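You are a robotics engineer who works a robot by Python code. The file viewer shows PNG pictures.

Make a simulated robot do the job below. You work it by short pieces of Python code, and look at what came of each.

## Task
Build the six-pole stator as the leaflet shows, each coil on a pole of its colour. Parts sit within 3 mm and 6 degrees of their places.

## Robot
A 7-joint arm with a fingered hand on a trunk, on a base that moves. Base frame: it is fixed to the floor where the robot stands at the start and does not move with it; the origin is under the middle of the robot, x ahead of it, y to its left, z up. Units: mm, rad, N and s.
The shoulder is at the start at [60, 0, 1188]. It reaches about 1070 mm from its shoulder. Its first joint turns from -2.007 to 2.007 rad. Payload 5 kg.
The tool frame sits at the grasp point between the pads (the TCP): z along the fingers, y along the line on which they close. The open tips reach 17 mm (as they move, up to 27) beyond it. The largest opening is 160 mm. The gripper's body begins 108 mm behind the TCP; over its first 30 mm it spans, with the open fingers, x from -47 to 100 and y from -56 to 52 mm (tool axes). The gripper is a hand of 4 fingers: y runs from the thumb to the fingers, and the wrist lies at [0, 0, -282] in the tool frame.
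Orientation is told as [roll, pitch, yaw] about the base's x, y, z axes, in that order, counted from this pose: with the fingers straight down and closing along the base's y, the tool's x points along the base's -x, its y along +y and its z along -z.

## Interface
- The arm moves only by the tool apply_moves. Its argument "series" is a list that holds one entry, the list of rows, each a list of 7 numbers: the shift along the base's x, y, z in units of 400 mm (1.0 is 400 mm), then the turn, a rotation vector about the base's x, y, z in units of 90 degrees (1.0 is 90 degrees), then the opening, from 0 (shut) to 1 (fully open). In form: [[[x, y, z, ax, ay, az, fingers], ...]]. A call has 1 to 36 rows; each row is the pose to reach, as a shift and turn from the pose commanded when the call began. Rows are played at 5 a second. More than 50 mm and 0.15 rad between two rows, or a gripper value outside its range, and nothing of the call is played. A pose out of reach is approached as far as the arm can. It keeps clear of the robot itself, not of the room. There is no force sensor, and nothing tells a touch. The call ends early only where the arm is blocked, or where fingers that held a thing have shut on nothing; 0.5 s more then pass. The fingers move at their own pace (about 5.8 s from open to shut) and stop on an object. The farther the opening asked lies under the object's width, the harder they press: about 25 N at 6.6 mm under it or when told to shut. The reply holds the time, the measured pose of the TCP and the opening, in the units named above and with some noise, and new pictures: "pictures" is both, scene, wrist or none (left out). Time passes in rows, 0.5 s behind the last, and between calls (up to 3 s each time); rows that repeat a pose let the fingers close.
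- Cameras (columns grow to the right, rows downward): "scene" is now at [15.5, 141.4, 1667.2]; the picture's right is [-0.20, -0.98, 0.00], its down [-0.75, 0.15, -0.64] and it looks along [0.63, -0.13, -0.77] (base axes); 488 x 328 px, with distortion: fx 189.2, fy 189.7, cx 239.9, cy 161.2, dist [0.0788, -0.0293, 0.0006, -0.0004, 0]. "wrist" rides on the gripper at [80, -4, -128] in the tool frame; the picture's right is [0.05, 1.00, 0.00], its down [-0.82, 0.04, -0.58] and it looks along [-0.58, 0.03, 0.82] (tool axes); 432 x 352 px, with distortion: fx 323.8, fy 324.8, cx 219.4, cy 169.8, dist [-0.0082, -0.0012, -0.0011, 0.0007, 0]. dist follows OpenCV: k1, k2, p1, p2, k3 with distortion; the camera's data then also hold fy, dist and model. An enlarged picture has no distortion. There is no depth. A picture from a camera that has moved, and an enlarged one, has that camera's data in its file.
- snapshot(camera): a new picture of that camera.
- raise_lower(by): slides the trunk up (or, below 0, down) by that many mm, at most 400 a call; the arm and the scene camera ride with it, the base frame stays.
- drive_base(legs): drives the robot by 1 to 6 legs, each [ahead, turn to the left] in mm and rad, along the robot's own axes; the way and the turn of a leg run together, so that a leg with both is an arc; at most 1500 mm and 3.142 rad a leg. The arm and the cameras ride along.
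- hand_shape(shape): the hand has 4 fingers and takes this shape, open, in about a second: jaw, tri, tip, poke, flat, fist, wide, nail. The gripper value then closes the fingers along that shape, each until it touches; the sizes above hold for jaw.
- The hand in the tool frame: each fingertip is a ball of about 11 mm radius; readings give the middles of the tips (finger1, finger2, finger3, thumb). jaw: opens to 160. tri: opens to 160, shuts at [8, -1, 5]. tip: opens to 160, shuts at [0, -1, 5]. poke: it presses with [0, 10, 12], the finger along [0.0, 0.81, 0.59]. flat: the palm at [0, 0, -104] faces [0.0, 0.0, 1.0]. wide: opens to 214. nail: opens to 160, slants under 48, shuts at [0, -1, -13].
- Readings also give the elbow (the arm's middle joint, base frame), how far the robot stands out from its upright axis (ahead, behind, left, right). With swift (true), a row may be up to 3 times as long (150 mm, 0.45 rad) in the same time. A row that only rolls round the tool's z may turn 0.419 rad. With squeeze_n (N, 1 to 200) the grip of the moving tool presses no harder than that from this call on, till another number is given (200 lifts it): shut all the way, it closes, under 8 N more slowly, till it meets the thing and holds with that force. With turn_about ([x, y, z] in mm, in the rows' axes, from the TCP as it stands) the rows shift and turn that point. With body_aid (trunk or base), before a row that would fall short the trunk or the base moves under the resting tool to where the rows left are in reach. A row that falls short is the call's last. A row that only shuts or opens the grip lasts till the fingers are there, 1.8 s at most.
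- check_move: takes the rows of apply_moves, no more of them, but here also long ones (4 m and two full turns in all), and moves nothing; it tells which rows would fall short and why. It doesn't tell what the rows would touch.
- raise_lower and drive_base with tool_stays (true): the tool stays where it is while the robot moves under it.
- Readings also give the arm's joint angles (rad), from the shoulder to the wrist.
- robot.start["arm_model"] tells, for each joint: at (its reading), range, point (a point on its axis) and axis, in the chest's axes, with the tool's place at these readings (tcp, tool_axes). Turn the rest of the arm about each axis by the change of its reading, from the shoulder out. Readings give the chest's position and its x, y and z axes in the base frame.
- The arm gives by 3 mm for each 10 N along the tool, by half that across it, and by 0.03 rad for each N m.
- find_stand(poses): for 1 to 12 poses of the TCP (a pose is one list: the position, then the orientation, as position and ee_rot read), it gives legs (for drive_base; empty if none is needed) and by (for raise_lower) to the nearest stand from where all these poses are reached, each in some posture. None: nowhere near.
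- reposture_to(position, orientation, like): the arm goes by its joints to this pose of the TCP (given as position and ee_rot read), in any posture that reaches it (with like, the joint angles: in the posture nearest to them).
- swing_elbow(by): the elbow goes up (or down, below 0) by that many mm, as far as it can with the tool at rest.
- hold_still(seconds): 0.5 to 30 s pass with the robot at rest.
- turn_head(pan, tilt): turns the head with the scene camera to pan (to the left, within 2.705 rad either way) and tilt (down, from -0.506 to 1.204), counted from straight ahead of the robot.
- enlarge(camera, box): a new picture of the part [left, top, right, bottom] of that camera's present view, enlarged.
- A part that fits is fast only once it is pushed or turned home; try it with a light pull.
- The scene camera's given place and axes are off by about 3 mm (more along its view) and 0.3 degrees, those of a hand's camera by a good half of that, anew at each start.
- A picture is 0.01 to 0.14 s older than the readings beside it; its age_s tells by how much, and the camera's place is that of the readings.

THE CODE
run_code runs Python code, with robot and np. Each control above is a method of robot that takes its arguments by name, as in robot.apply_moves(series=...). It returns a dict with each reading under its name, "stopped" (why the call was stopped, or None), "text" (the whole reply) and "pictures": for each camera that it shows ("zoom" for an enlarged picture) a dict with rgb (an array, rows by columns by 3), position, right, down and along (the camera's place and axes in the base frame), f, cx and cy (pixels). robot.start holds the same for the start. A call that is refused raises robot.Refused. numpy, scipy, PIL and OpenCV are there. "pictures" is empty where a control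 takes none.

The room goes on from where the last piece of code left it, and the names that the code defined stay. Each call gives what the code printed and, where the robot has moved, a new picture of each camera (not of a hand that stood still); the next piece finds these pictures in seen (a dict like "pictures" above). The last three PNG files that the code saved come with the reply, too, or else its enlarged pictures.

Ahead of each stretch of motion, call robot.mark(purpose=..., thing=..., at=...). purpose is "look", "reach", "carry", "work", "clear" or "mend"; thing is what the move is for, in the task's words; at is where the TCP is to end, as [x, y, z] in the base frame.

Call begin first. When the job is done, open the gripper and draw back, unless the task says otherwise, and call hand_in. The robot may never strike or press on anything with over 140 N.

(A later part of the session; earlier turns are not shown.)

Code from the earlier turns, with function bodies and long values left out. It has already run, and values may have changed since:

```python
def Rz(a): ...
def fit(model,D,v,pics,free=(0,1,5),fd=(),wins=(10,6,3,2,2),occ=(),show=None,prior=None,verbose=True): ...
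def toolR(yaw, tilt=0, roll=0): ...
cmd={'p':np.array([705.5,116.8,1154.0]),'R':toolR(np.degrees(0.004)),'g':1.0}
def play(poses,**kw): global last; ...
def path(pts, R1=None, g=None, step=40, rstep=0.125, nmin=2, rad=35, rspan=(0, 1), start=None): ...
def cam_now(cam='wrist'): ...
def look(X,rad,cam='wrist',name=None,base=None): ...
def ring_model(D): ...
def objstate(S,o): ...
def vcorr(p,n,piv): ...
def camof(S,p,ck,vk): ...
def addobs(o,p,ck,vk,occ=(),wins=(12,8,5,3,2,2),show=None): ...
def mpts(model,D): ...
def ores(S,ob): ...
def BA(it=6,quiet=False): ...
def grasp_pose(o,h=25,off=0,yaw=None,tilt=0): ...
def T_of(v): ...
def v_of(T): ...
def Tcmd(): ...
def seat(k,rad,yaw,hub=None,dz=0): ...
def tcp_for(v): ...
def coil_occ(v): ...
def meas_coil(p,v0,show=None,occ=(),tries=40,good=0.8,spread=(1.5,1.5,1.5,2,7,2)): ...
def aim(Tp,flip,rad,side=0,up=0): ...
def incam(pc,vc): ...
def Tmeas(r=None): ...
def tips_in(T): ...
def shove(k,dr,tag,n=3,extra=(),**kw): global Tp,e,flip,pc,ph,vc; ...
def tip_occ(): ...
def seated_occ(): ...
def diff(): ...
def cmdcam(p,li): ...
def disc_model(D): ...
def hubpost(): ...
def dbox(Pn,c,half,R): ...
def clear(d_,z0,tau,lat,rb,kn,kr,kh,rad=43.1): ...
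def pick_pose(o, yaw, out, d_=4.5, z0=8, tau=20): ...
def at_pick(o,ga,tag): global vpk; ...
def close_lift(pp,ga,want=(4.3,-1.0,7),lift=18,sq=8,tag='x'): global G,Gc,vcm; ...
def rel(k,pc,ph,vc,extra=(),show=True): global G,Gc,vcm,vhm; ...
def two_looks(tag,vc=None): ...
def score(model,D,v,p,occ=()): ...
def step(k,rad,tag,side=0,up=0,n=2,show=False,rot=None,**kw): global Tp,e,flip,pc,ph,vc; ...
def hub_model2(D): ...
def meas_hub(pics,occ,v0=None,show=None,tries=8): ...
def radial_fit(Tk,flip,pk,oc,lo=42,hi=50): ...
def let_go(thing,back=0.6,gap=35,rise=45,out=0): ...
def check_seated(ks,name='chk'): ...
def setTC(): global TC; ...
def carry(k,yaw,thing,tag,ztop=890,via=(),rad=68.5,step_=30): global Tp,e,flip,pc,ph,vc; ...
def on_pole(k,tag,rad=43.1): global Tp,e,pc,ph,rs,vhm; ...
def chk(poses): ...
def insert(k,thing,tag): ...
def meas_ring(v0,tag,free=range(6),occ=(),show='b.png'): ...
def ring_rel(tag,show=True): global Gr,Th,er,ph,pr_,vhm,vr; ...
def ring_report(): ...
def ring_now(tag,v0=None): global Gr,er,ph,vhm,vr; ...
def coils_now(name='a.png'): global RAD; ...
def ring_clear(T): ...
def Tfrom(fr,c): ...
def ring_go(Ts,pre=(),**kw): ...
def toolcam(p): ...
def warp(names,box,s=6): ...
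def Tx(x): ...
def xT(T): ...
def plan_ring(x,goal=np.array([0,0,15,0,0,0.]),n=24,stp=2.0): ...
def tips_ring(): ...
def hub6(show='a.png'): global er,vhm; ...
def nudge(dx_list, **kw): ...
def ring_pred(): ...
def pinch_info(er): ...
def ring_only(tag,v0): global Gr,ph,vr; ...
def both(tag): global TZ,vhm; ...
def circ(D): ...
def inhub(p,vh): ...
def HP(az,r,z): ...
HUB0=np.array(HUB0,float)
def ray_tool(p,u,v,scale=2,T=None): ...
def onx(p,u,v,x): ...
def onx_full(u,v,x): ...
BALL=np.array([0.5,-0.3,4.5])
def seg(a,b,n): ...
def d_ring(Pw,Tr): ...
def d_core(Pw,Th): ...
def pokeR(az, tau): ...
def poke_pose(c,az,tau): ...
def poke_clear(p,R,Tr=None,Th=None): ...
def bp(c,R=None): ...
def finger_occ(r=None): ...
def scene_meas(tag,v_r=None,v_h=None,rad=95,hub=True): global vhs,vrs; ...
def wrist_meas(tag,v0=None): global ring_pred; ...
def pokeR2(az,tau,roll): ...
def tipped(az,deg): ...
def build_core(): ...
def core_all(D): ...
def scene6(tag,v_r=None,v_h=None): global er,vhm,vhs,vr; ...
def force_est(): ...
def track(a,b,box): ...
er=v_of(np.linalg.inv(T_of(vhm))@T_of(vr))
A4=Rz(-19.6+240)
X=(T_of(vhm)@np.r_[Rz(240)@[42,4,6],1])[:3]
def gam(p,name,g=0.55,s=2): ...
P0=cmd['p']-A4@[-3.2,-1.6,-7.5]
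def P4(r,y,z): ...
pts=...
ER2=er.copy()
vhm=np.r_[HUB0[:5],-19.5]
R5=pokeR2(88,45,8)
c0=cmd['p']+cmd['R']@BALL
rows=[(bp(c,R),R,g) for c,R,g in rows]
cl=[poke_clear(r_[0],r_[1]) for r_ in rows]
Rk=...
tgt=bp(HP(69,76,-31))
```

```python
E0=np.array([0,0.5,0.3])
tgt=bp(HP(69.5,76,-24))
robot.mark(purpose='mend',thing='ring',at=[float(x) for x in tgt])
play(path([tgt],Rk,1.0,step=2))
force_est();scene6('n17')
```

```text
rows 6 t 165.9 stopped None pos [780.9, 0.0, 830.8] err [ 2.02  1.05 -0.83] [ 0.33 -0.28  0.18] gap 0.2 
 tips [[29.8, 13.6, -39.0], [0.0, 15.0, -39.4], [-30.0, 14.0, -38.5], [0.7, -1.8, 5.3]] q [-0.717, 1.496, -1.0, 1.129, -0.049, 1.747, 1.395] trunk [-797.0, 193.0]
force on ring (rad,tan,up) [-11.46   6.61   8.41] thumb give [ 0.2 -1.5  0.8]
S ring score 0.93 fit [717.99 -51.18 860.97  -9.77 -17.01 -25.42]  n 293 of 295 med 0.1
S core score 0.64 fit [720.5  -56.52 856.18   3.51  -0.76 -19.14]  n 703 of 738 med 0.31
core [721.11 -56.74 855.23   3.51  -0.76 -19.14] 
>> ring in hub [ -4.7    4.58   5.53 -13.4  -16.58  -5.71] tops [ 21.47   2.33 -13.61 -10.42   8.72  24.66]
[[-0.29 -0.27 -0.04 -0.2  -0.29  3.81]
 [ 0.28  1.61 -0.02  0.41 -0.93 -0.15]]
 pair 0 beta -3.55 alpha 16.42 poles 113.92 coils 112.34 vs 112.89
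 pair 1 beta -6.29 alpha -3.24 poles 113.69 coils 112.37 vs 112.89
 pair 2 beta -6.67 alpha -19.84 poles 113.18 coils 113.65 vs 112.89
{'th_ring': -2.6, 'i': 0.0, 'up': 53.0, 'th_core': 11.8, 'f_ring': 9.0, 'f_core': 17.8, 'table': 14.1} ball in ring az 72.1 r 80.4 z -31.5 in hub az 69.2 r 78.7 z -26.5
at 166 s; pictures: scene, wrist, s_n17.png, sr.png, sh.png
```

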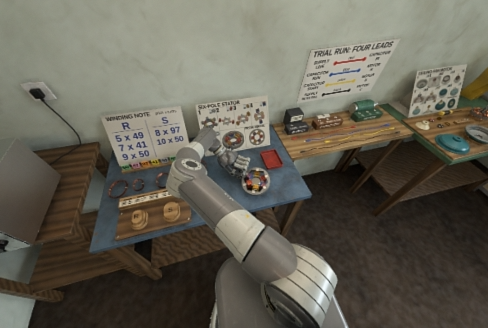

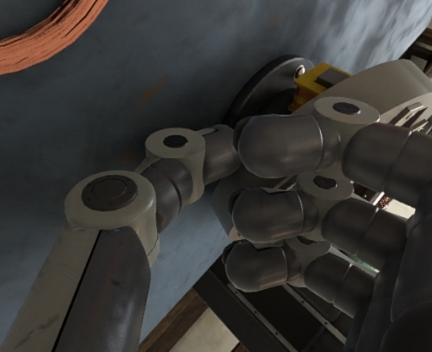

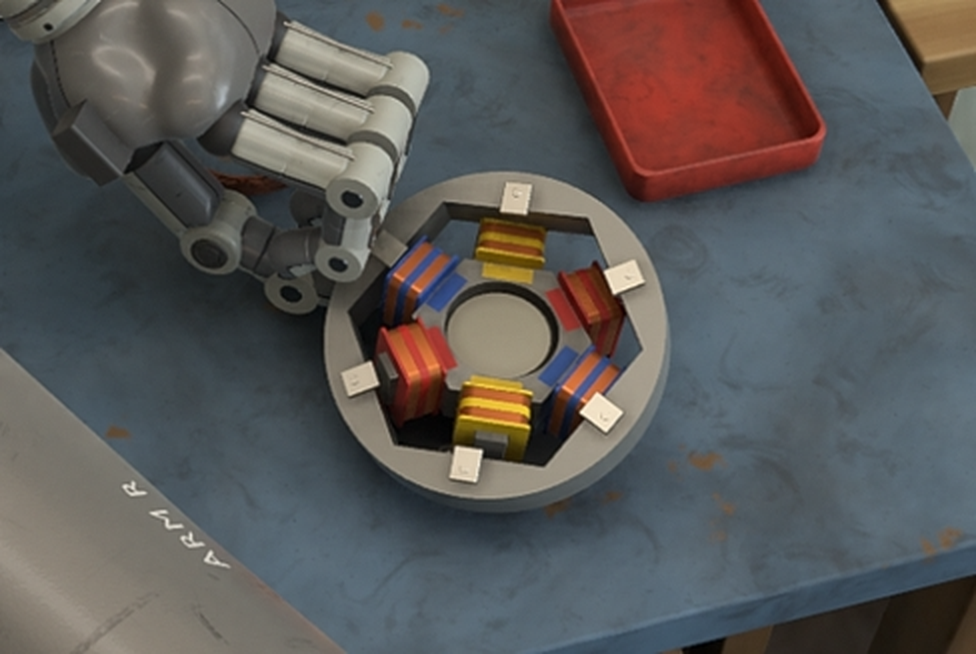

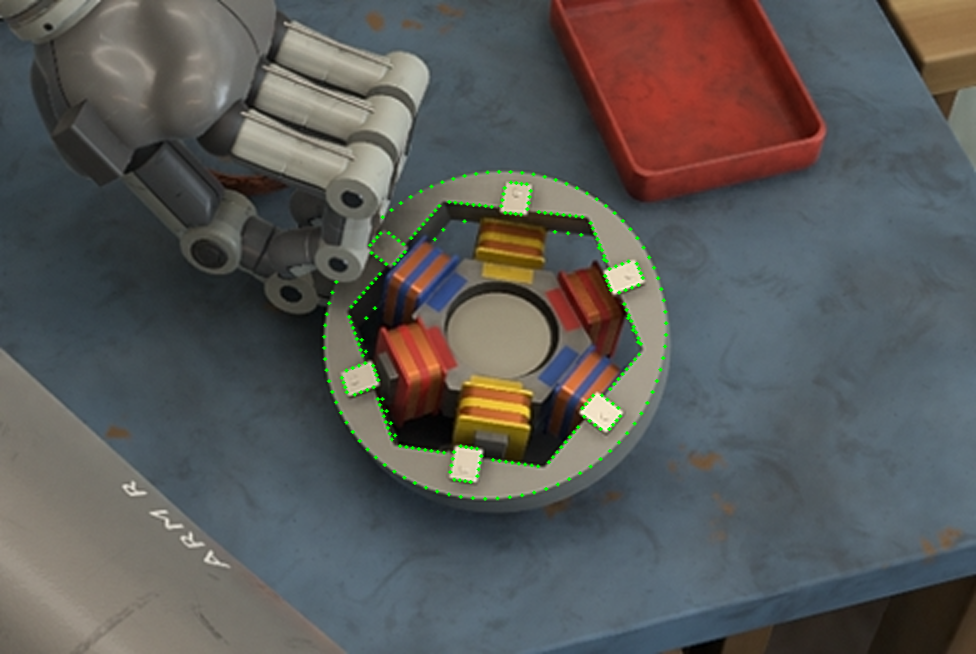

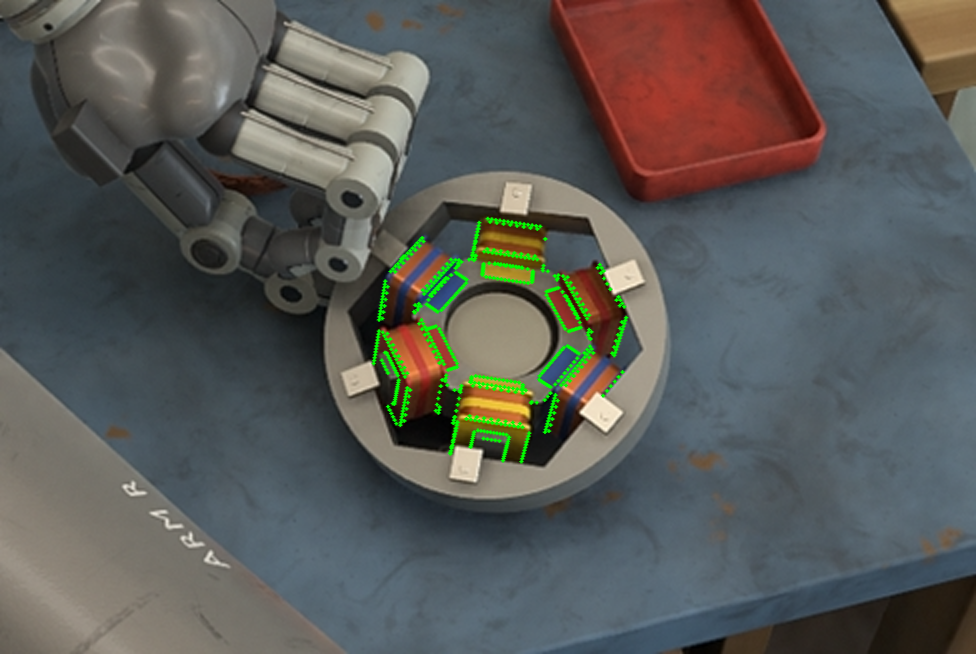

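```python
for z_ in (-20.5,-18,-15.5):
    tgt=bp(HP(71,75,z_))
    robot.mark(purpose='mend',thing='ring',at=[float(x) for x in tgt])
    play(path([tgt],Rk,1.0,step=1.8))
    force_est();scene6('n18')
    if er[3]>-10: break
```

```text
rows 4 t 167.0 stopped None pos [778.1, -0.2, 832.5] err [ 1.31  0.12 -2.63] [ 0.33 -0.28  0.18] gap 0.2 
 tips [[29.8, 13.6, -39.0], [0.0, 15.0, -39.4], [-30.0, 14.0, -38.5], [-0.4, 0.4, 4.3]] q [-0.723, 1.491, -1.0, 1.136, -0.051, 1.747, 1.395] trunk [-797.0, 193.0]
force on ring (rad,tan,up) [-8.46  7.27 15.52] thumb give [-0.9  0.7 -0.2]
S ring score 0.96 fit [717.86 -51.97 862.1   -7.06 -17.29 -25.07]  n 298 of 293 med 0.1
S core score 0.65 fit [719.71 -56.74 858.49   5.98  -1.21 -18.49]  n 699 of 738 med 0.28
core [720.71 -57.11 856.94   5.98  -1.21 -18.49] 
>> ring in hub [ -4.22   4.49   4.8  -13.23 -16.66  -5.62] tops [ 20.83   1.8  -14.23 -11.22   7.81  23.84]
[[-0.17 -0.44 -0.28 -0.47 -0.57  2.92]
 [ 0.57  1.81 -0.1   0.26 -1.17 -0.08]]
 pair 0 beta -3.49 alpha 16.51 poles 113.90 coils 112.33 vs 112.89
 pair 1 beta -6.17 alpha -3.05 poles 113.64 coils 112.22 vs 112.89
 pair 2 beta -6.61 alpha -19.72 poles 113.22 coils 113.63 vs 112.89
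{'th_ring': -1.6, 'i': 0.0, 'up': 67.0, 'th_core': 10.5, 'f_ring': 6.2, 'f_core': 16.3, 'table': 15.8} ball in ring az 73.3 r 76.4 z -31.6 in hub az 70.9 r 75.5 z -22.4
rows 2 t 167.7 stopped None pos [779.8, 1.1, 834.3] err [ 3.01  1.42 -3.33] [ 0.33 -0.28  0.23] gap 0.2 
 tips [[29.8, 13.6, -39.0], [0.0, 15.0, -39.4], [-30.0, 14.0, -38.5], [-0.3, -0.8, 5.0]] q [-0.726, 1.485, -1.0, 1.143, -0.052, 1.745, 1.393] trunk [-797.0, 193.0]
force on ring (rad,tan,up) [-20.33   9.38  22.47] thumb give [-0.8 -0.5  0.5]
S ring score 0.96 fit [717.84 -52.04 862.1   -6.93 -17.2  -24.85]  n 303 of 298 med 0.1
S core score 0.67 fit [720.11 -56.95 857.85   5.98  -1.23 -18.27]  n 691 of 728 med 0.27
core [720.81 -57.21 856.74   5.98  -1.23 -18.27] 
>> ring in hub [ -4.33   4.52   5.01 -13.11 -16.56  -5.63] tops [ 20.94   2.05 -13.88 -10.93   7.96  23.9 ]
[[-0.27 -0.18 -0.18 -0.44 -0.54  2.98]
 [ 0.47  1.77 -0.07  0.23 -1.14 -0.1 ]]
 pair 0 beta -3.52 alpha 16.41 poles 113.92 coils 112.33 vs 112.89
 pair 1 beta -6.16 alpha -3.00 poles 113.63 coils 112.19 vs 112.89
 pair 2 beta -6.60 alpha -19.57 poles 113.27 coils 113.63 vs 112.89
{'th_ring': -2.2, 'i': 0.0, 'up': 58.0, 'th_core': 11.8, 'f_ring': 8.8, 'f_core': 18.9, 'table': 17.6} ball in ring az 72.8 r 78.8 z -31.4 in hub az 70.8 r 77.9 z -21.9
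rows 2 t 168.5 stopped None pos [779.6, 1.1, 835.5] err [ 2.81  1.42 -4.63] [ 0.33 -0.28  0.23] gap 0.2 
 tips [[29.8, 13.6, -39.0], [0.0, 15.0, -39.4], [-30.0, 14.0, -38.5], [0.3, -2.6, 4.5]] q [-0.728, 1.482, -1.002, 1.147, -0.054, 1.744, 1.391] trunk [-797.0, 193.0]
force on ring (rad,tan,up) [-21.7    8.11  28.81] thumb give [-0.2 -2.3  0. ]
S ring score 0.96 fit [718.54 -52.15 861.45  -6.84 -17.27 -24.83]  n 304 of 299 med 0.11
S core score 0.65 fit [721.56 -57.26 856.12   6.02  -1.45 -18.21]  n 682 of 729 med 0.25
core [721.27 -57.15 856.57   6.02  -1.45 -18.21] 
>> ring in hub [ -4.04   4.39   4.55 -13.07 -16.41  -5.63] tops [ 20.35   1.55 -14.25 -11.25   7.55  23.35]
[[-0.27 -0.66 -0.32 -0.6  -0.58  2.39]
 [ 0.53  1.81 -0.03  0.23 -1.27 -0.19]]
 pair 0 beta -3.55 alpha 16.27 poles 113.95 coils 112.32 vs 112.89
 pair 1 beta -6.17 alpha -3.05 poles 113.64 coils 112.22 vs 112.89
 pair 2 beta -6.59 alpha -19.47 poles 113.30 coils 113.62 vs 112.89
{'th_ring': -4.1, 'i': 0.0, 'up': 56.0, 'th_core': 10.8, 'f_ring': 9.9, 'f_core': 19.4, 'table': 18.8} ball in ring az 73.1 r 79.8 z -30.5 in hub az 70.9 r 79.5 z -21.7
at 168 s; pictures: scene, wrist, s_n18.png, sr.png, sh.png
```

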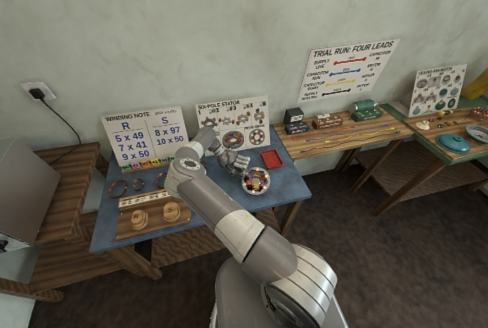

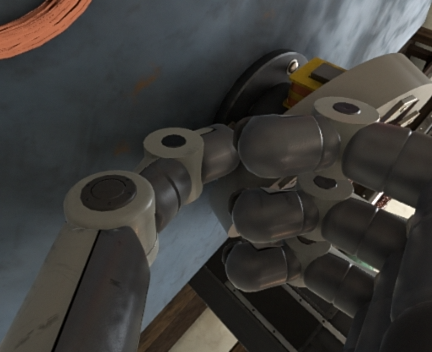

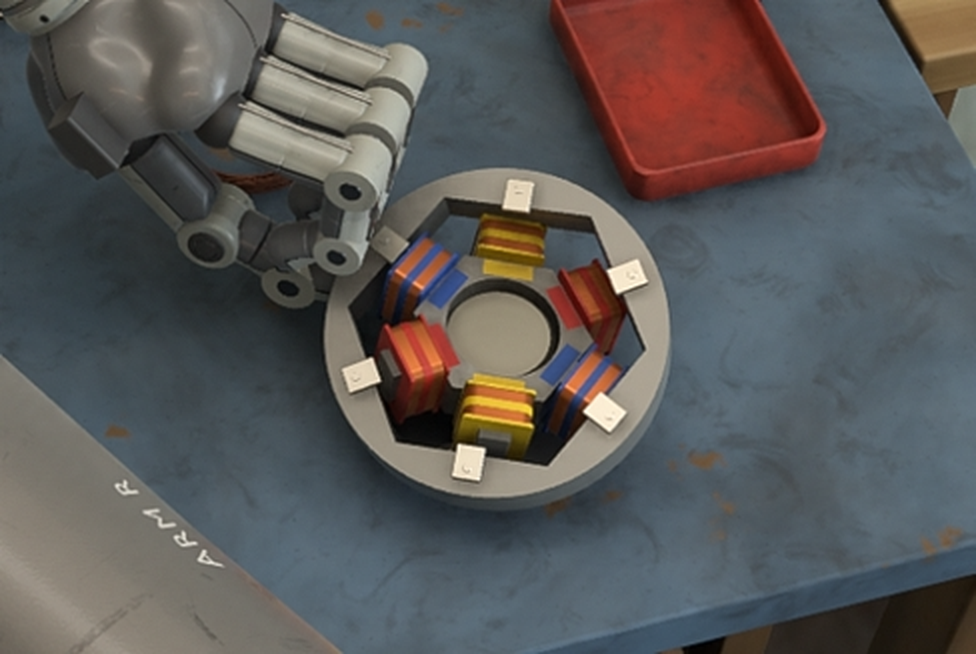

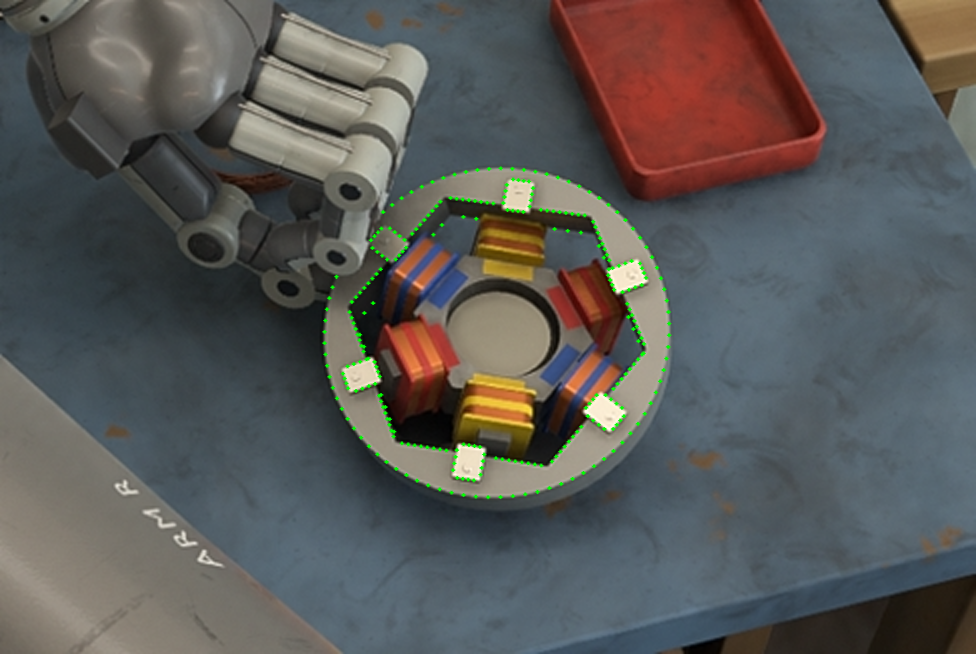

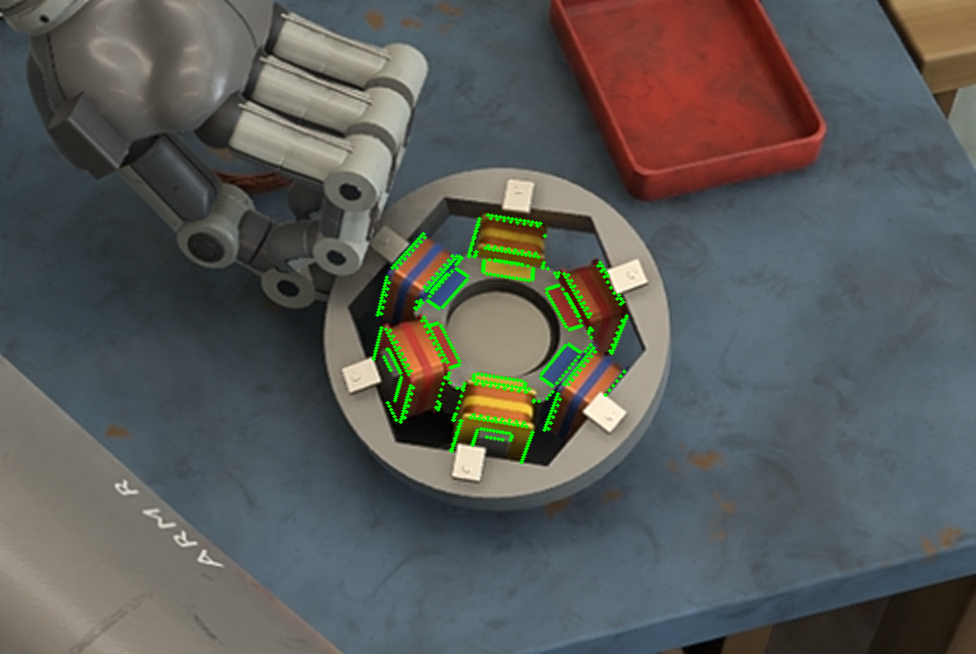

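```python
for az_,z_ in ((73,-14.3),(75,-13.2),(77,-12)):
    tgt=bp(HP(az_,75.5,z_))
    robot.mark(purpose='mend',thing='ring',at=[float(x) for x in tgt])
    play(path([tgt],Rk,1.0,step=1.8))
    force_est();scene6('n19')
    if er[3]>-10: break
```

```text
rows 2 t 169.1 stopped None pos [779.0, 1.5, 835.4] err [ 3.73 -0.38 -5.93] [ 0.48 -0.23  0.33] gap 0.2 
 tips [[29.8, 13.6, -39.0], [0.0, 15.0, -39.4], [-30.0, 14.0, -38.5], [0.3, -2.6, 4.5]] q [-0.731, 1.48, -1.002, 1.15, -0.052, 1.742, 1.391] trunk [-797.0, 193.0]
force on ring (rad,tan,up) [-21.17  20.58  33.86] thumb give [-0.2 -2.3  0. ]
S ring score 0.96 fit [718.57 -52.19 861.48  -6.74 -17.16 -24.64]  n 305 of 299 med 0.11
S core score 0.67 fit [721.84 -57.36 855.75   6.14  -1.46 -18.08]  n 676 of 731 med 0.24
core [721.36 -57.18 856.51   6.14  -1.46 -18.08] 
>> ring in hub [ -4.07   4.4    4.63 -13.1  -16.3   -5.57] tops [ 20.32   1.55 -14.14 -11.07   7.7   23.39]
[[-0.31 -0.64 -0.3  -0.53 -0.57  2.42]
 [ 0.51  1.8  -0.12  0.23 -1.16 -0.2 ]]
 pair 0 beta -3.50 alpha 16.16 poles 113.97 coils 112.29 vs 112.89
 pair 1 beta -6.12 alpha -3.12 poles 113.66 coils 112.25 vs 112.89
 pair 2 beta -6.51 alpha -19.43 poles 113.31 coils 113.60 vs 112.89
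{'th_ring': -4.1, 'i': 0.0, 'up': 57.0, 'th_core': 10.6, 'f_ring': 9.7, 'f_core': 19.3, 'table': 18.7} ball in ring az 73.4 r 79.7 z -30.5 in hub az 71.5 r 79.3 z -21.8
rows 2 t 170.0 stopped None pos [778.7, 1.9, 835.4] err [ 5.38 -1.76 -7.03] [ 0.32 -0.41  0.63] gap 0.2 
 tips [[29.8, 13.6, -39.0], [0.0, 15.0, -39.4], [-30.0, 14.0, -38.5], [0.3, -2.6, 4.5]] q [-0.737, 1.478, -1.002, 1.159, -0.051, 1.735, 1.393] trunk [-797.0, 193.0]
force on ring (rad,tan,up) [-24.26  34.67  39.17] thumb give [-0.2 -2.3  0. ]
S ring score 0.96 fit [718.57 -52.24 861.43  -6.7  -17.03 -24.42]  n 302 of 299 med 0.11
S core score 0.68 fit [722.45 -57.57 854.8    6.08  -1.47 -17.85]  n 691 of 731 med 0.27
core [721.55 -57.23 856.22   6.08  -1.47 -17.85] 
>> ring in hub [ -4.23   4.38   4.88 -13.   -16.16  -5.59] tops [ 20.44   1.82 -13.74 -10.68   7.94  23.5 ]
[[-0.37 -0.36 -0.24 -0.49 -0.47  2.56]
 [ 0.39  1.7  -0.04  0.24 -1.07 -0.26]]
 pair 0 beta -3.55 alpha 16.02 poles 114.00 coils 112.29 vs 112.89
 pair 1 beta -6.13 alpha -3.11 poles 113.65 coils 112.24 vs 112.89
 pair 2 beta -6.51 alpha -19.28 poles 113.36 coils 113.60 vs 112.89
{'th_ring': -4.1, 'i': 0.0, 'up': 56.0, 'th_core': 10.5, 'f_ring': 9.9, 'f_core': 19.6, 'table': 18.7} ball in ring az 73.5 r 79.8 z -30.4 in hub az 71.8 r 79.4 z -21.8
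rows 2 t 170.9 stopped None pos [774.8, 12.7, 839.7] err [ 3.49  7.34 -3.93] [ 0.7  -0.54  0.46] gap 0.2 
 tips [[29.8, 13.6, -39.0], [0.0, 15.0, -39.4], [-30.0, 14.0, -38.5], [0.3, 3.4, 2.5]] q [-0.75, 1.468, -1.002, 1.169, -0.049, 1.742, 1.393] trunk [-797.0, 193.0]
force on ring (rad,tan,up) [-44.32  -9.93  33.91] thumb give [-0.2  3.7 -2. ]
S ring score 0.94 fit [718.51 -52.31 861.64  -6.7  -17.14 -24.77]  n 308 of 305 med 0.1
S core score 0.64 fit [721.51 -57.36 856.31   6.    -1.42 -18.18]  n 683 of 729 med 0.27
core [721.23 -57.26 856.75   6.    -1.42 -18.18] 
>> ring in hub [ -4.02   4.34   4.56 -12.91 -16.31  -5.62] tops [ 20.27   1.65 -14.06 -11.15   7.47  23.18]
[[-0.32 -0.55 -0.32 -0.59 -0.62  2.2 ]
 [ 0.54  1.78 -0.17  0.2  -1.34 -0.12]]
 pair 0 beta -3.57 alpha 16.17 poles 113.97 coils 112.32 vs 112.89
 pair 1 beta -6.13 alpha -2.96 poles 113.61 coils 112.16 vs 112.89
 pair 2 beta -6.57 alpha -19.28 poles 113.36 coils 113.61 vs 112.89
{'th_ring': -2.4, 'i': 0.0, 'up': 3.0, 'th_core': 15.0, 'f_ring': 17.8, 'f_core': 28.2, 'table': 23.0} ball in ring az 77.4 r 82.8 z -18.4 in hub az 77.9 r 82.3 z -12.0
at 171 s; pictures: scene, wrist, s_n19.png, sr.png, sh.png
```

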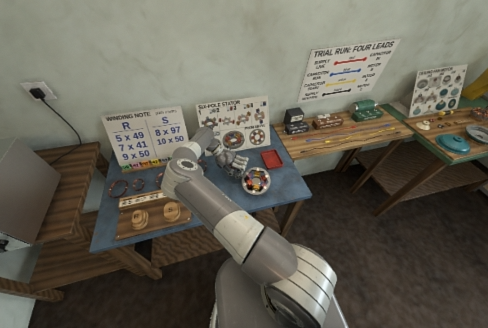

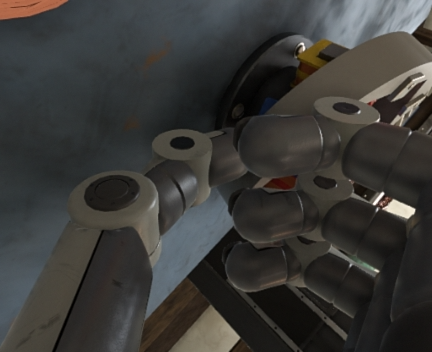

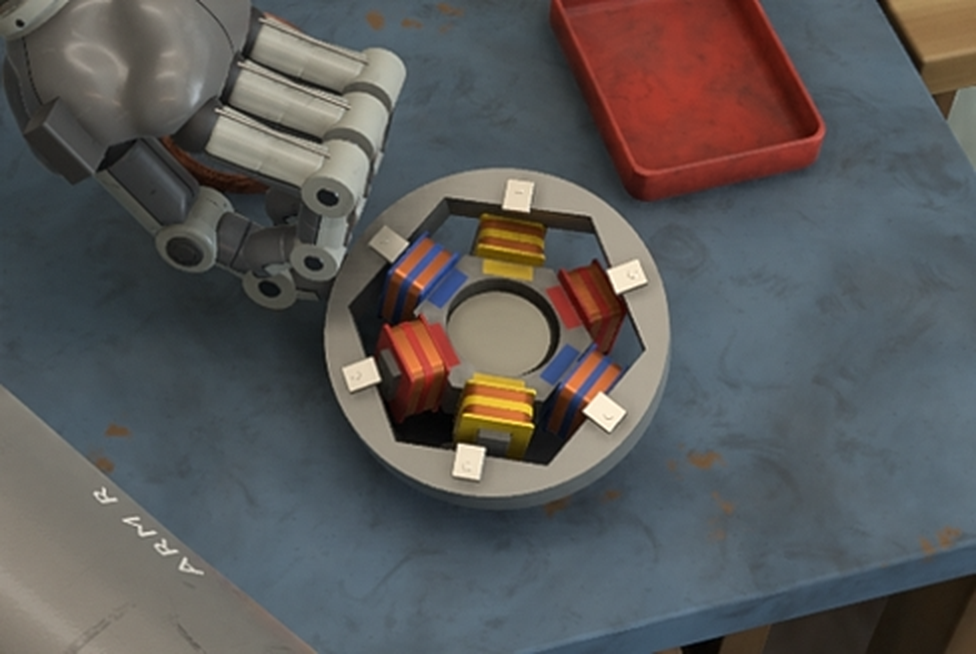

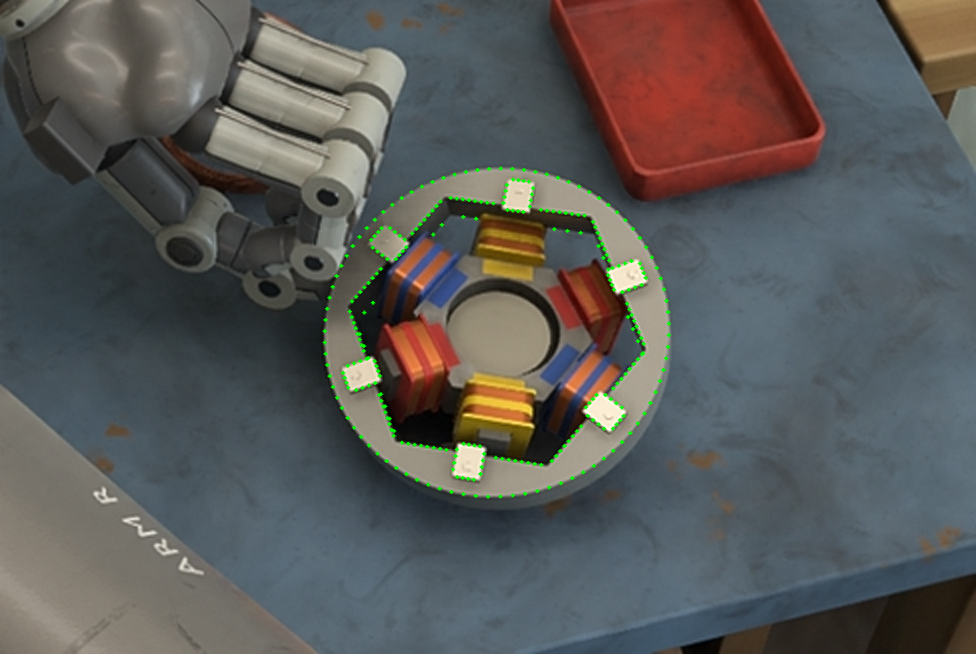

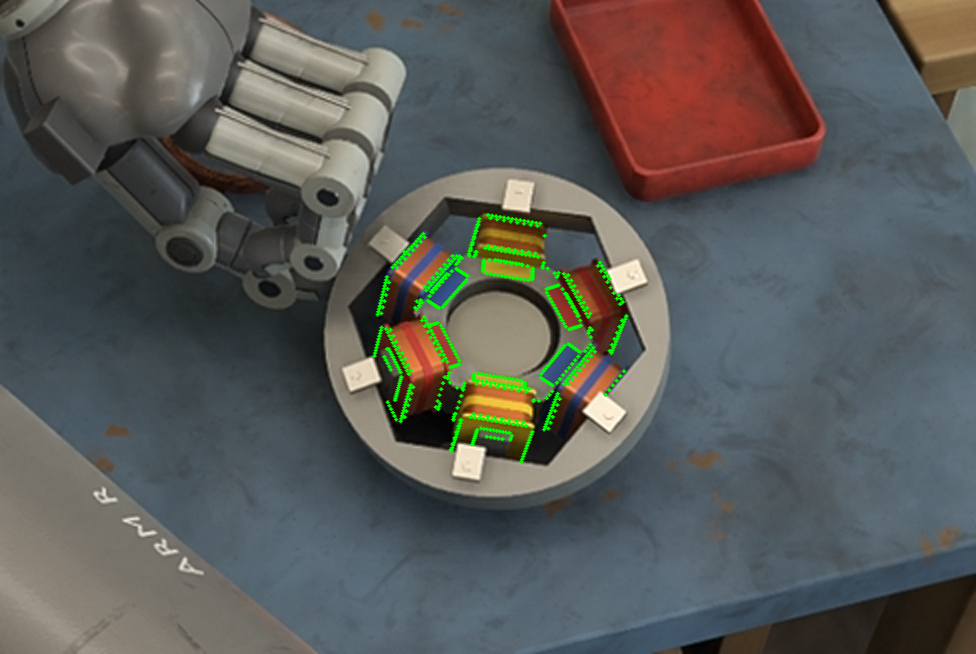

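```python
def ball_for(vh,az,r,z): return (T_of(vh)@T_of(ER2)@np.r_[Rz(az)@[r,0,z],1])[:3]
lv=lambda y:np.r_[HUB0[:5],y]
pts=[ball_for(vhm-[0,0,.8,0,0,0],77.4,81,-17.5),ball_for(lv(-19),77.4,81.5,-18),ball_for(lv(-24),77.4,81.5,-18.4),ball_for(lv(-28.5),77.4,81.5,-18.4)]
for c in pts:
    h_=Rz(-HUB0[5])@(c-HUB0[:3]);print(np.degrees(np.arctan2(h_[1],h_[0])),np.hypot(*h_[:2]),h_[2])
robot.mark(purpose='mend',thing='core',at=[float(x) for x in bp(pts[-1])])
play(path([bp(c) for c in pts],Rk,1.0,step=4,rad=3))
force_est();scene6('n20',v_of(T_of(lv(-27))@T_of(ER2)),lv(-27))
```

```text
78.75196667939903 80.44043904910572 -10.521507728878191
77.94958983796069 80.64581728903825 -23.517251596290066
72.85455783174432 80.5866035346995 -23.88956181616834
68.35455783174432 80.58660353469949 -23.88956181616834
rows 11 t 173.5 stopped None pos [785.3, 4.0, 831.7] err [ 1.98  3.1  -0.04] [ 0.27 -0.38  0.06] gap 0.2 
 tips [[29.8, 13.6, -39.0], [0.0, 15.0, -39.4], [-30.0, 14.0, -38.5], [0.4, 0.9, 3.5]] q [-0.707, 1.497, -0.997, 1.096, -0.068, 1.773, 1.395] trunk [-797.0, 193.0]
force on ring (rad,tan,up) [-16.55  -2.91   7.16] thumb give [-0.1  1.2 -1. ]
S ring score 0.97 fit [719.68 -50.44 858.62 -13.22 -16.43 -30.29]  n 298 of 293 med 0.08
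S core score 0.67 fit [721.51 -56.34 853.89   0.24   0.05 -24.64]  n 694 of 721 med 0.26
core [721.65 -56.39 853.68   0.24   0.05 -24.64] 
>> ring in hub [ -4.27   4.61   4.92 -13.46 -16.5   -5.63] tops [ 20.79   1.65 -14.22 -10.95   8.2   24.07]
[[-0.25 -0.57 -0.21 -0.46 -0.59  3.17]
 [ 0.51  1.86 -0.08  0.26 -1.26 -0.17]]
 pair 0 beta -3.48 alpha 16.34 poles 113.93 coils 112.31 vs 112.89
 pair 1 beta -6.22 alpha -3.33 poles 113.71 coils 112.40 vs 112.89
 pair 2 beta -6.58 alpha -19.84 poles 113.18 coils 113.62 vs 112.89
{'th_ring': -0.7, 'i': 0.0, 'up': 8.0, 'th_core': 16.3, 'f_ring': 19.5, 'f_core': 25.7, 'table': 15.0} ball in ring az 74.6 r 85.5 z -17.8 in hub az 68.9 r 84.1 z -22.4
at 174 s; pictures: scene, wrist, s_n20.png, sr.png, sh.png
```

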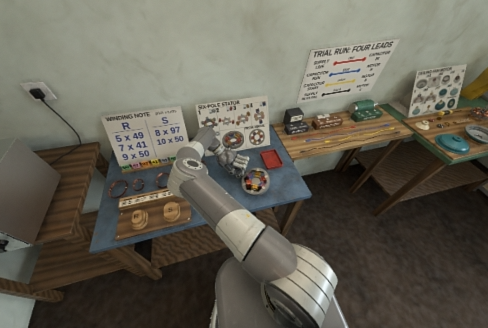

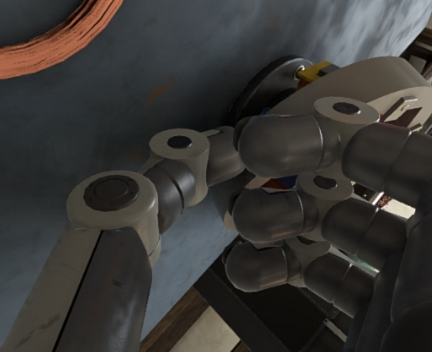

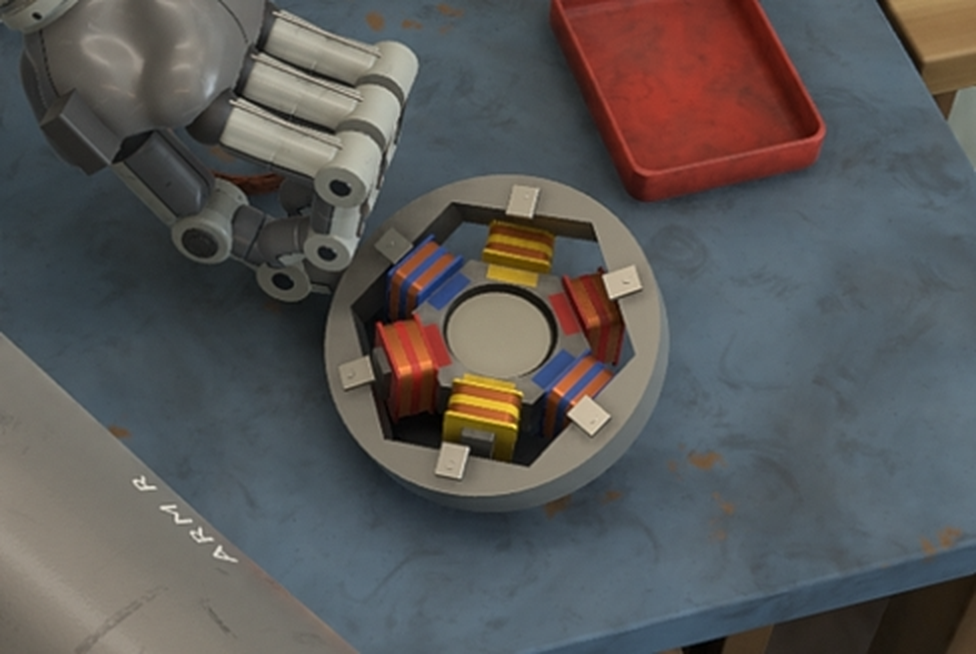

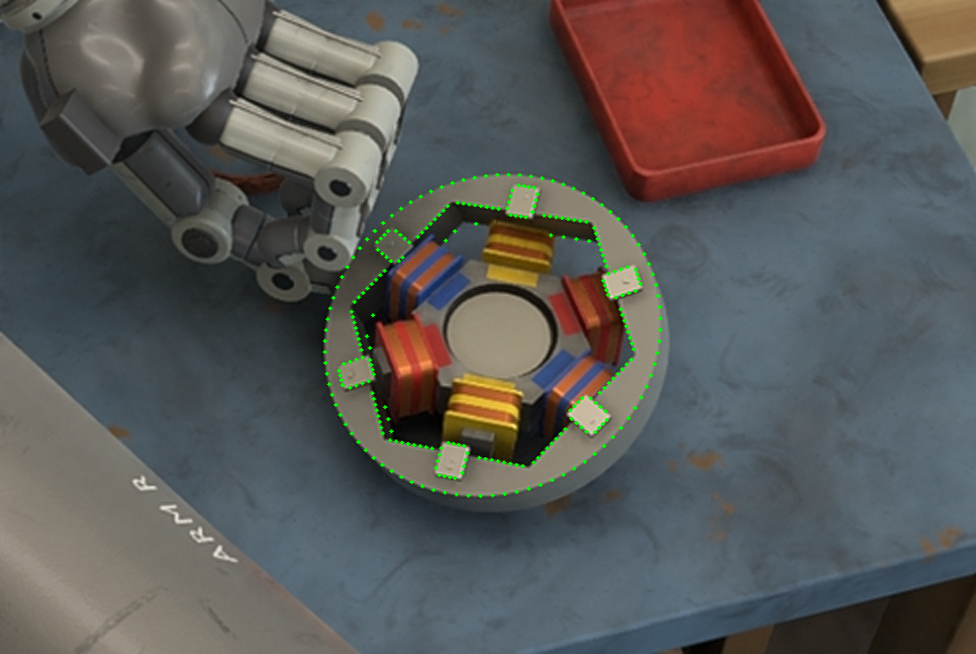

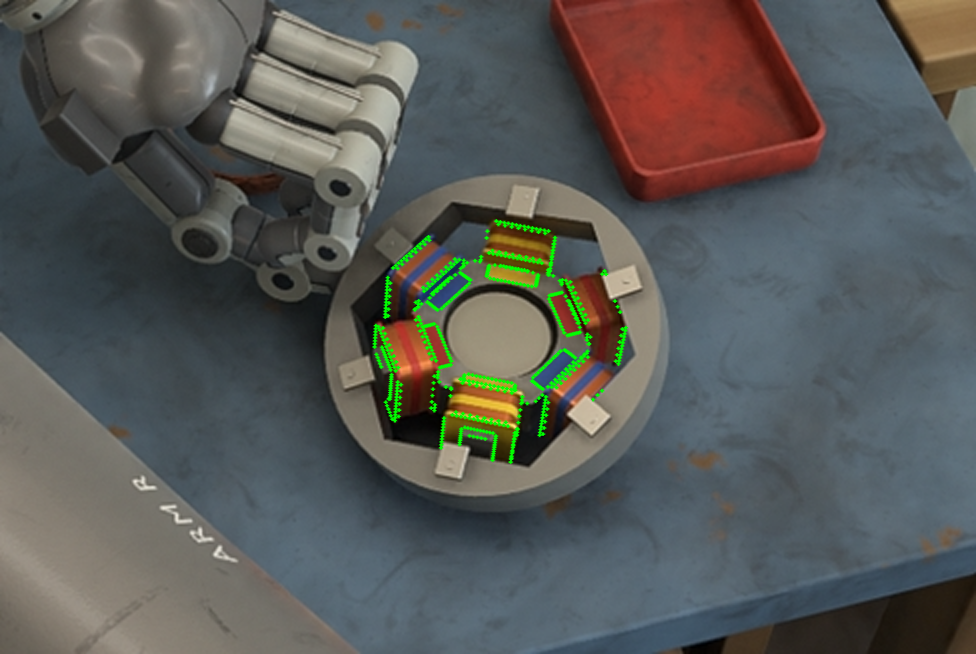

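```python
Th_=T_of(lv(-28.3));Tr_=Th_@T_of(ER2)
for laz,tau,roll in[(88,45,8),(70,50,0),(70,50,-10),(62,52,-10),(75,53,-8)]:
    R_=pokeR2(laz,tau,roll)
    for az,r_ in((57,71),(60,71),(62,72)):
        print(laz,tau,roll,az,r_,{k:float(v) for k,v in poke_clear(bp(HP(az,r_,-37.6),R_),R_,Tr_,Th_).items()})
    p_=bp(HP(60,71,-37.6),R_);chk([(p_,R_)])
    print('  body low',[(p_+R_@np.array(x)).round() for x in([-47,-56,-108],[50,-56,-108],[0,-68,-100],[100,-25,-128],[0,0,-282])])
```

```text
88 45 8 57 71 {'th_ring': 1.4, 'i': 2.0, 'up': 67.0, 'th_core': 7.6, 'f_ring': -1.4, 'f_core': 3.6, 'table': 1.4}
88 45 8 60 71 {'th_ring': 0.3, 'i': 2.0, 'up': 66.0, 'th_core': 7.5, 'f_ring': -0.5, 'f_core': 5.1, 'table': 1.4}
88 45 8 62 72 {'th_ring': -0.0, 'i': 2.0, 'up': 62.0, 'th_core': 8.3, 'f_ring': 0.6, 'f_core': 7.0, 'table': 1.4}
every row is in reach
fingertips at the last pose, as now bent (base frame): [[822.0, -15.0, 851.0], [795.0, -1.0, 856.0], [769.0, 13.0, 859.0], [781.0, -16.0, 817.0]]
  body low [array([801., 108., 861.]), array([886.,  62., 847.]), array([842.,  89., 840.]), array([930.,  30., 876.]), array([ 902.,  149., 1015.])]
70 50 0 57 71 {'th_ring': 2.5, 'i': 1.0, 'up': 70.0, 'th_core': 7.6, 'f_ring': 0.5, 'f_core': 13.1, 'table': 1.4}
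70 50 0 60 71 {'th_ring': 1.3, 'i': 1.0, 'up': 70.0, 'th_core': 7.5, 'f_ring': 1.3, 'f_core': 13.1, 'table': 1.4}
70 50 0 62 72 {'th_ring': 0.6, 'i': 1.0, 'up': 69.0, 'th_core': 8.3, 'f_ring': 2.5, 'f_core': 13.9, 'table': 1.4}
every row is in reach
fingertips at the last pose, as now bent (base frame): [[819.0, -21.0, 854.0], [798.0, 0.0, 854.0], [777.0, 22.0, 853.0], [781.0, -16.0, 817.0]]
  body low [array([837., 102., 844.]), array([904.,  32., 844.]), array([870.,  69., 830.]), array([935.,  -7., 881.]), array([940., 135., 999.])]
70 50 -10 57 71 {'th_ring': 2.5, 'i': 1.0, 'up': 70.0, 'th_core': 7.6, 'f_ring': 0.8, 'f_core': 10.9, 'table': 1.4}
70 50 -10 60 71 {'th_ring': 1.3, 'i': 1.0, 'up': 70.0, 'th_core': 7.5, 'f_ring': 2.0, 'f_core': 10.9, 'table': 1.4}
70 50 -10 62 72 {'th_ring': 0.6, 'i': 1.0, 'up': 69.0, 'th_core': 8.3, 'f_ring': 3.3, 'f_core': 11.7, 'table': 1.4}
every row is in reach
fingertips at the last pose, as now bent (base frame): [[814.0, -16.0, 858.0], [793.0, 5.0, 854.0], [773.0, 27.0, 848.0], [781.0, -15.0, 816.0]]
  body low [array([834., 105., 836.]), array([900.,  36., 852.]), array([868.,  71., 830.]), array([926.,   2., 897.]), array([918., 158., 996.])]
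62 52 -10 57 71 {'th_ring': 2.8, 'i': 1.0, 'up': 70.0, 'th_core': 7.6, 'f_ring': 2.1, 'f_core': 14.0, 'table': 1.4}
62 52 -10 60 71 {'th_ring': 1.5, 'i': 1.0, 'up': 70.0, 'th_core': 7.5, 'f_ring': 2.3, 'f_core': 14.0, 'table': 1.4}
62 52 -10 62 72 {'th_ring': 0.8, 'i': 0.0, 'up': 70.0, 'th_core': 8.3, 'f_ring': 3.0, 'f_core': 14.8, 'table': 1.4}
every row is in reach
fingertips at the last pose, as now bent (base frame): [[815.0, -20.0, 857.0], [797.0, 4.0, 853.0], [780.0, 28.0, 847.0], [781.0, -15.0, 816.0]]
  body low [array([851.,  97., 831.]), array([907.,  19., 848.]), array([881.,  58., 825.]), array([929., -18., 893.]), array([946., 140., 988.])]
75 53 -8 57 71 {'th_ring': 2.6, 'i': 1.0, 'up': 70.0, 'th_core': 7.6, 'f_ring': 1.6, 'f_core': 13.1, 'table': 1.4}
75 53 -8 60 71 {'th_ring': 1.3, 'i': 1.0, 'up': 70.0, 'th_core': 7.5, 'f_ring': 2.7, 'f_core': 13.1, 'table': 1.4}
75 53 -8 62 72 {'th_ring': 0.7, 'i': 1.0, 'up': 69.0, 'th_core': 8.3, 'f_ring': 4.1, 'f_core': 13.9, 'table': 1.4}
every row is in reach
fingertips at the last pose, as now bent (base frame): [[816.0, -12.0, 856.0], [793.0, 7.0, 853.0], [772.0, 27.0, 848.0], [781.0, -15.0, 816.0]]
  body low [array([825., 109., 831.]), array([897.,  46., 844.]), array([862.,  78., 823.]), array([929.,  15., 888.]), array([914., 171., 986.])]
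at 174 s; pictures: scene, wrist
```

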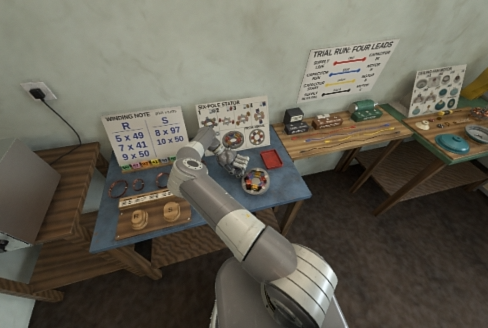

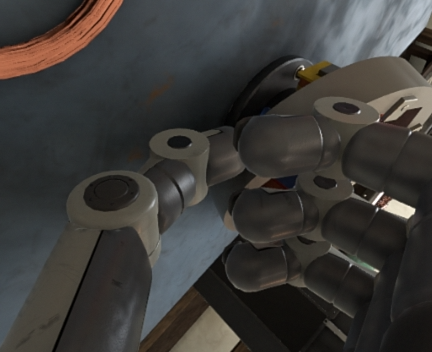

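```python
R6=pokeR2(82,49,0)
c0=cmd['p']+cmd['R']@BALL
rows=path([HP(64.5,80.6,-23.9)],None,1.0,step=3,start=(c0,cmd['R'],1.0))
rows+=path([HP(64,88.5,-26),HP(62.5,88,-37.8),HP(62,72.5,-38.2)],R6,1.0,step=8,rstep=0.1,rad=5,rspan=(0.1,0.7),start=rows[-1])
n0=len(rows)
rows+=path([HP(62,71.5,-33),HP(62,71.5,-22)],None,1.0,step=3.5,rad=2,start=rows[-1])
rows=[(bp(c,R),R,g) for c,R,g in rows]
for r_ in rows[3:n0]: print({k:float(v) for k,v in poke_clear(r_[0],r_[1],Tr_,Th_).items()})
if chk([(r_[0],r_[1]) for r_ in rows]):
    robot.mark(purpose='mend',thing='ring',at=[float(x) for x in rows[-1][0]])
    play(rows);Rk=R6
    M=tipped(65,5.5);force_est();scene6('n21',v_of(M@Tr_),v_of(M@Th_))
```

```text
{'th_ring': 2.7, 'i': 0.0, 'up': 13.0, 'th_core': 19.6, 'f_ring': 18.4, 'f_core': 25.7, 'table': 11.1}
{'th_ring': 5.8, 'i': 0.0, 'up': 35.0, 'th_core': 21.7, 'f_ring': 13.2, 'f_core': 23.8, 'table': 3.7}
{'th_ring': 3.4, 'i': 0.0, 'up': 55.0, 'th_core': 17.1, 'f_ring': 7.7, 'f_core': 19.7, 'table': 1.0}
{'th_ring': 1.4, 'i': 0.0, 'up': 69.0, 'th_core': 11.6, 'f_ring': 3.9, 'f_core': 15.3, 'table': 0.9}
{'th_ring': 1.0, 'i': 1.0, 'up': 69.0, 'th_core': 9.0, 'f_ring': 2.1, 'f_core': 13.0, 'table': 0.8}
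every row is in reach
fingertips at the last pose, as now bent (base frame): [[818.0, -11.0, 870.0], [792.0, 5.0, 870.0], [768.0, 22.0, 869.0], [780.0, -14.0, 832.0]]
rows 15 t 177.0 stopped None pos [782.6, -9.3, 829.6] err [ 1.07  1.76 -3.78] [ 0.03 -0.09  0.39] gap 0.2 
 tips [[29.8, 13.6, -39.0], [0.0, 15.0, -39.4], [-30.0, 14.0, -38.5], [0.5, -4.9, 6.3]] q [-0.731, 1.562, -1.07, 1.087, -0.056, 1.806, 1.525] trunk [-797.0, 193.0]
force on ring (rad,tan,up) [-14.13  -3.64  24.05] thumb give [ 0.  -4.6  1.8]
S ring score 0.97 fit [719.58 -50.56 859.18 -11.07 -16.95 -29.48]  n 294 of 289 med 0.1
S core score 0.68 fit [722.36 -56.44 853.32   1.88  -0.91 -23.45]  n 723 of 752 med 0.28
core [721.8  -56.23 854.2    1.88  -0.91 -23.45] 
>> ring in hub [ -4.21   4.48   4.9  -13.06 -16.21  -5.67] tops [ 20.51   1.81 -13.8  -10.71   7.99  23.6 ]
[[-0.34 -0.37 -0.2  -0.53 -0.56  2.67]
 [ 0.44  1.79 -0.04  0.26 -1.18 -0.31]]
 pair 0 beta -3.62 alpha 16.07 poles 114.00 coils 112.33 vs 112.89
 pair 1 beta -6.22 alpha -3.14 poles 113.66 coils 112.29 vs 112.89
 pair 2 beta -6.59 alpha -19.36 poles 113.33 coils 113.62 vs 112.89
{'th_ring': -5.8, 'i': 1.0, 'up': 61.0, 'th_core': 6.5, 'f_ring': 8.8, 'f_core': 16.2, 'table': 13.2} ball in ring az 71.3 r 76.2 z -32.9 in hub az 63.0 r 75.0 z -30.4
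at 177 s; pictures: scene, wrist, s_n21.png, sr.png, sh.png
```

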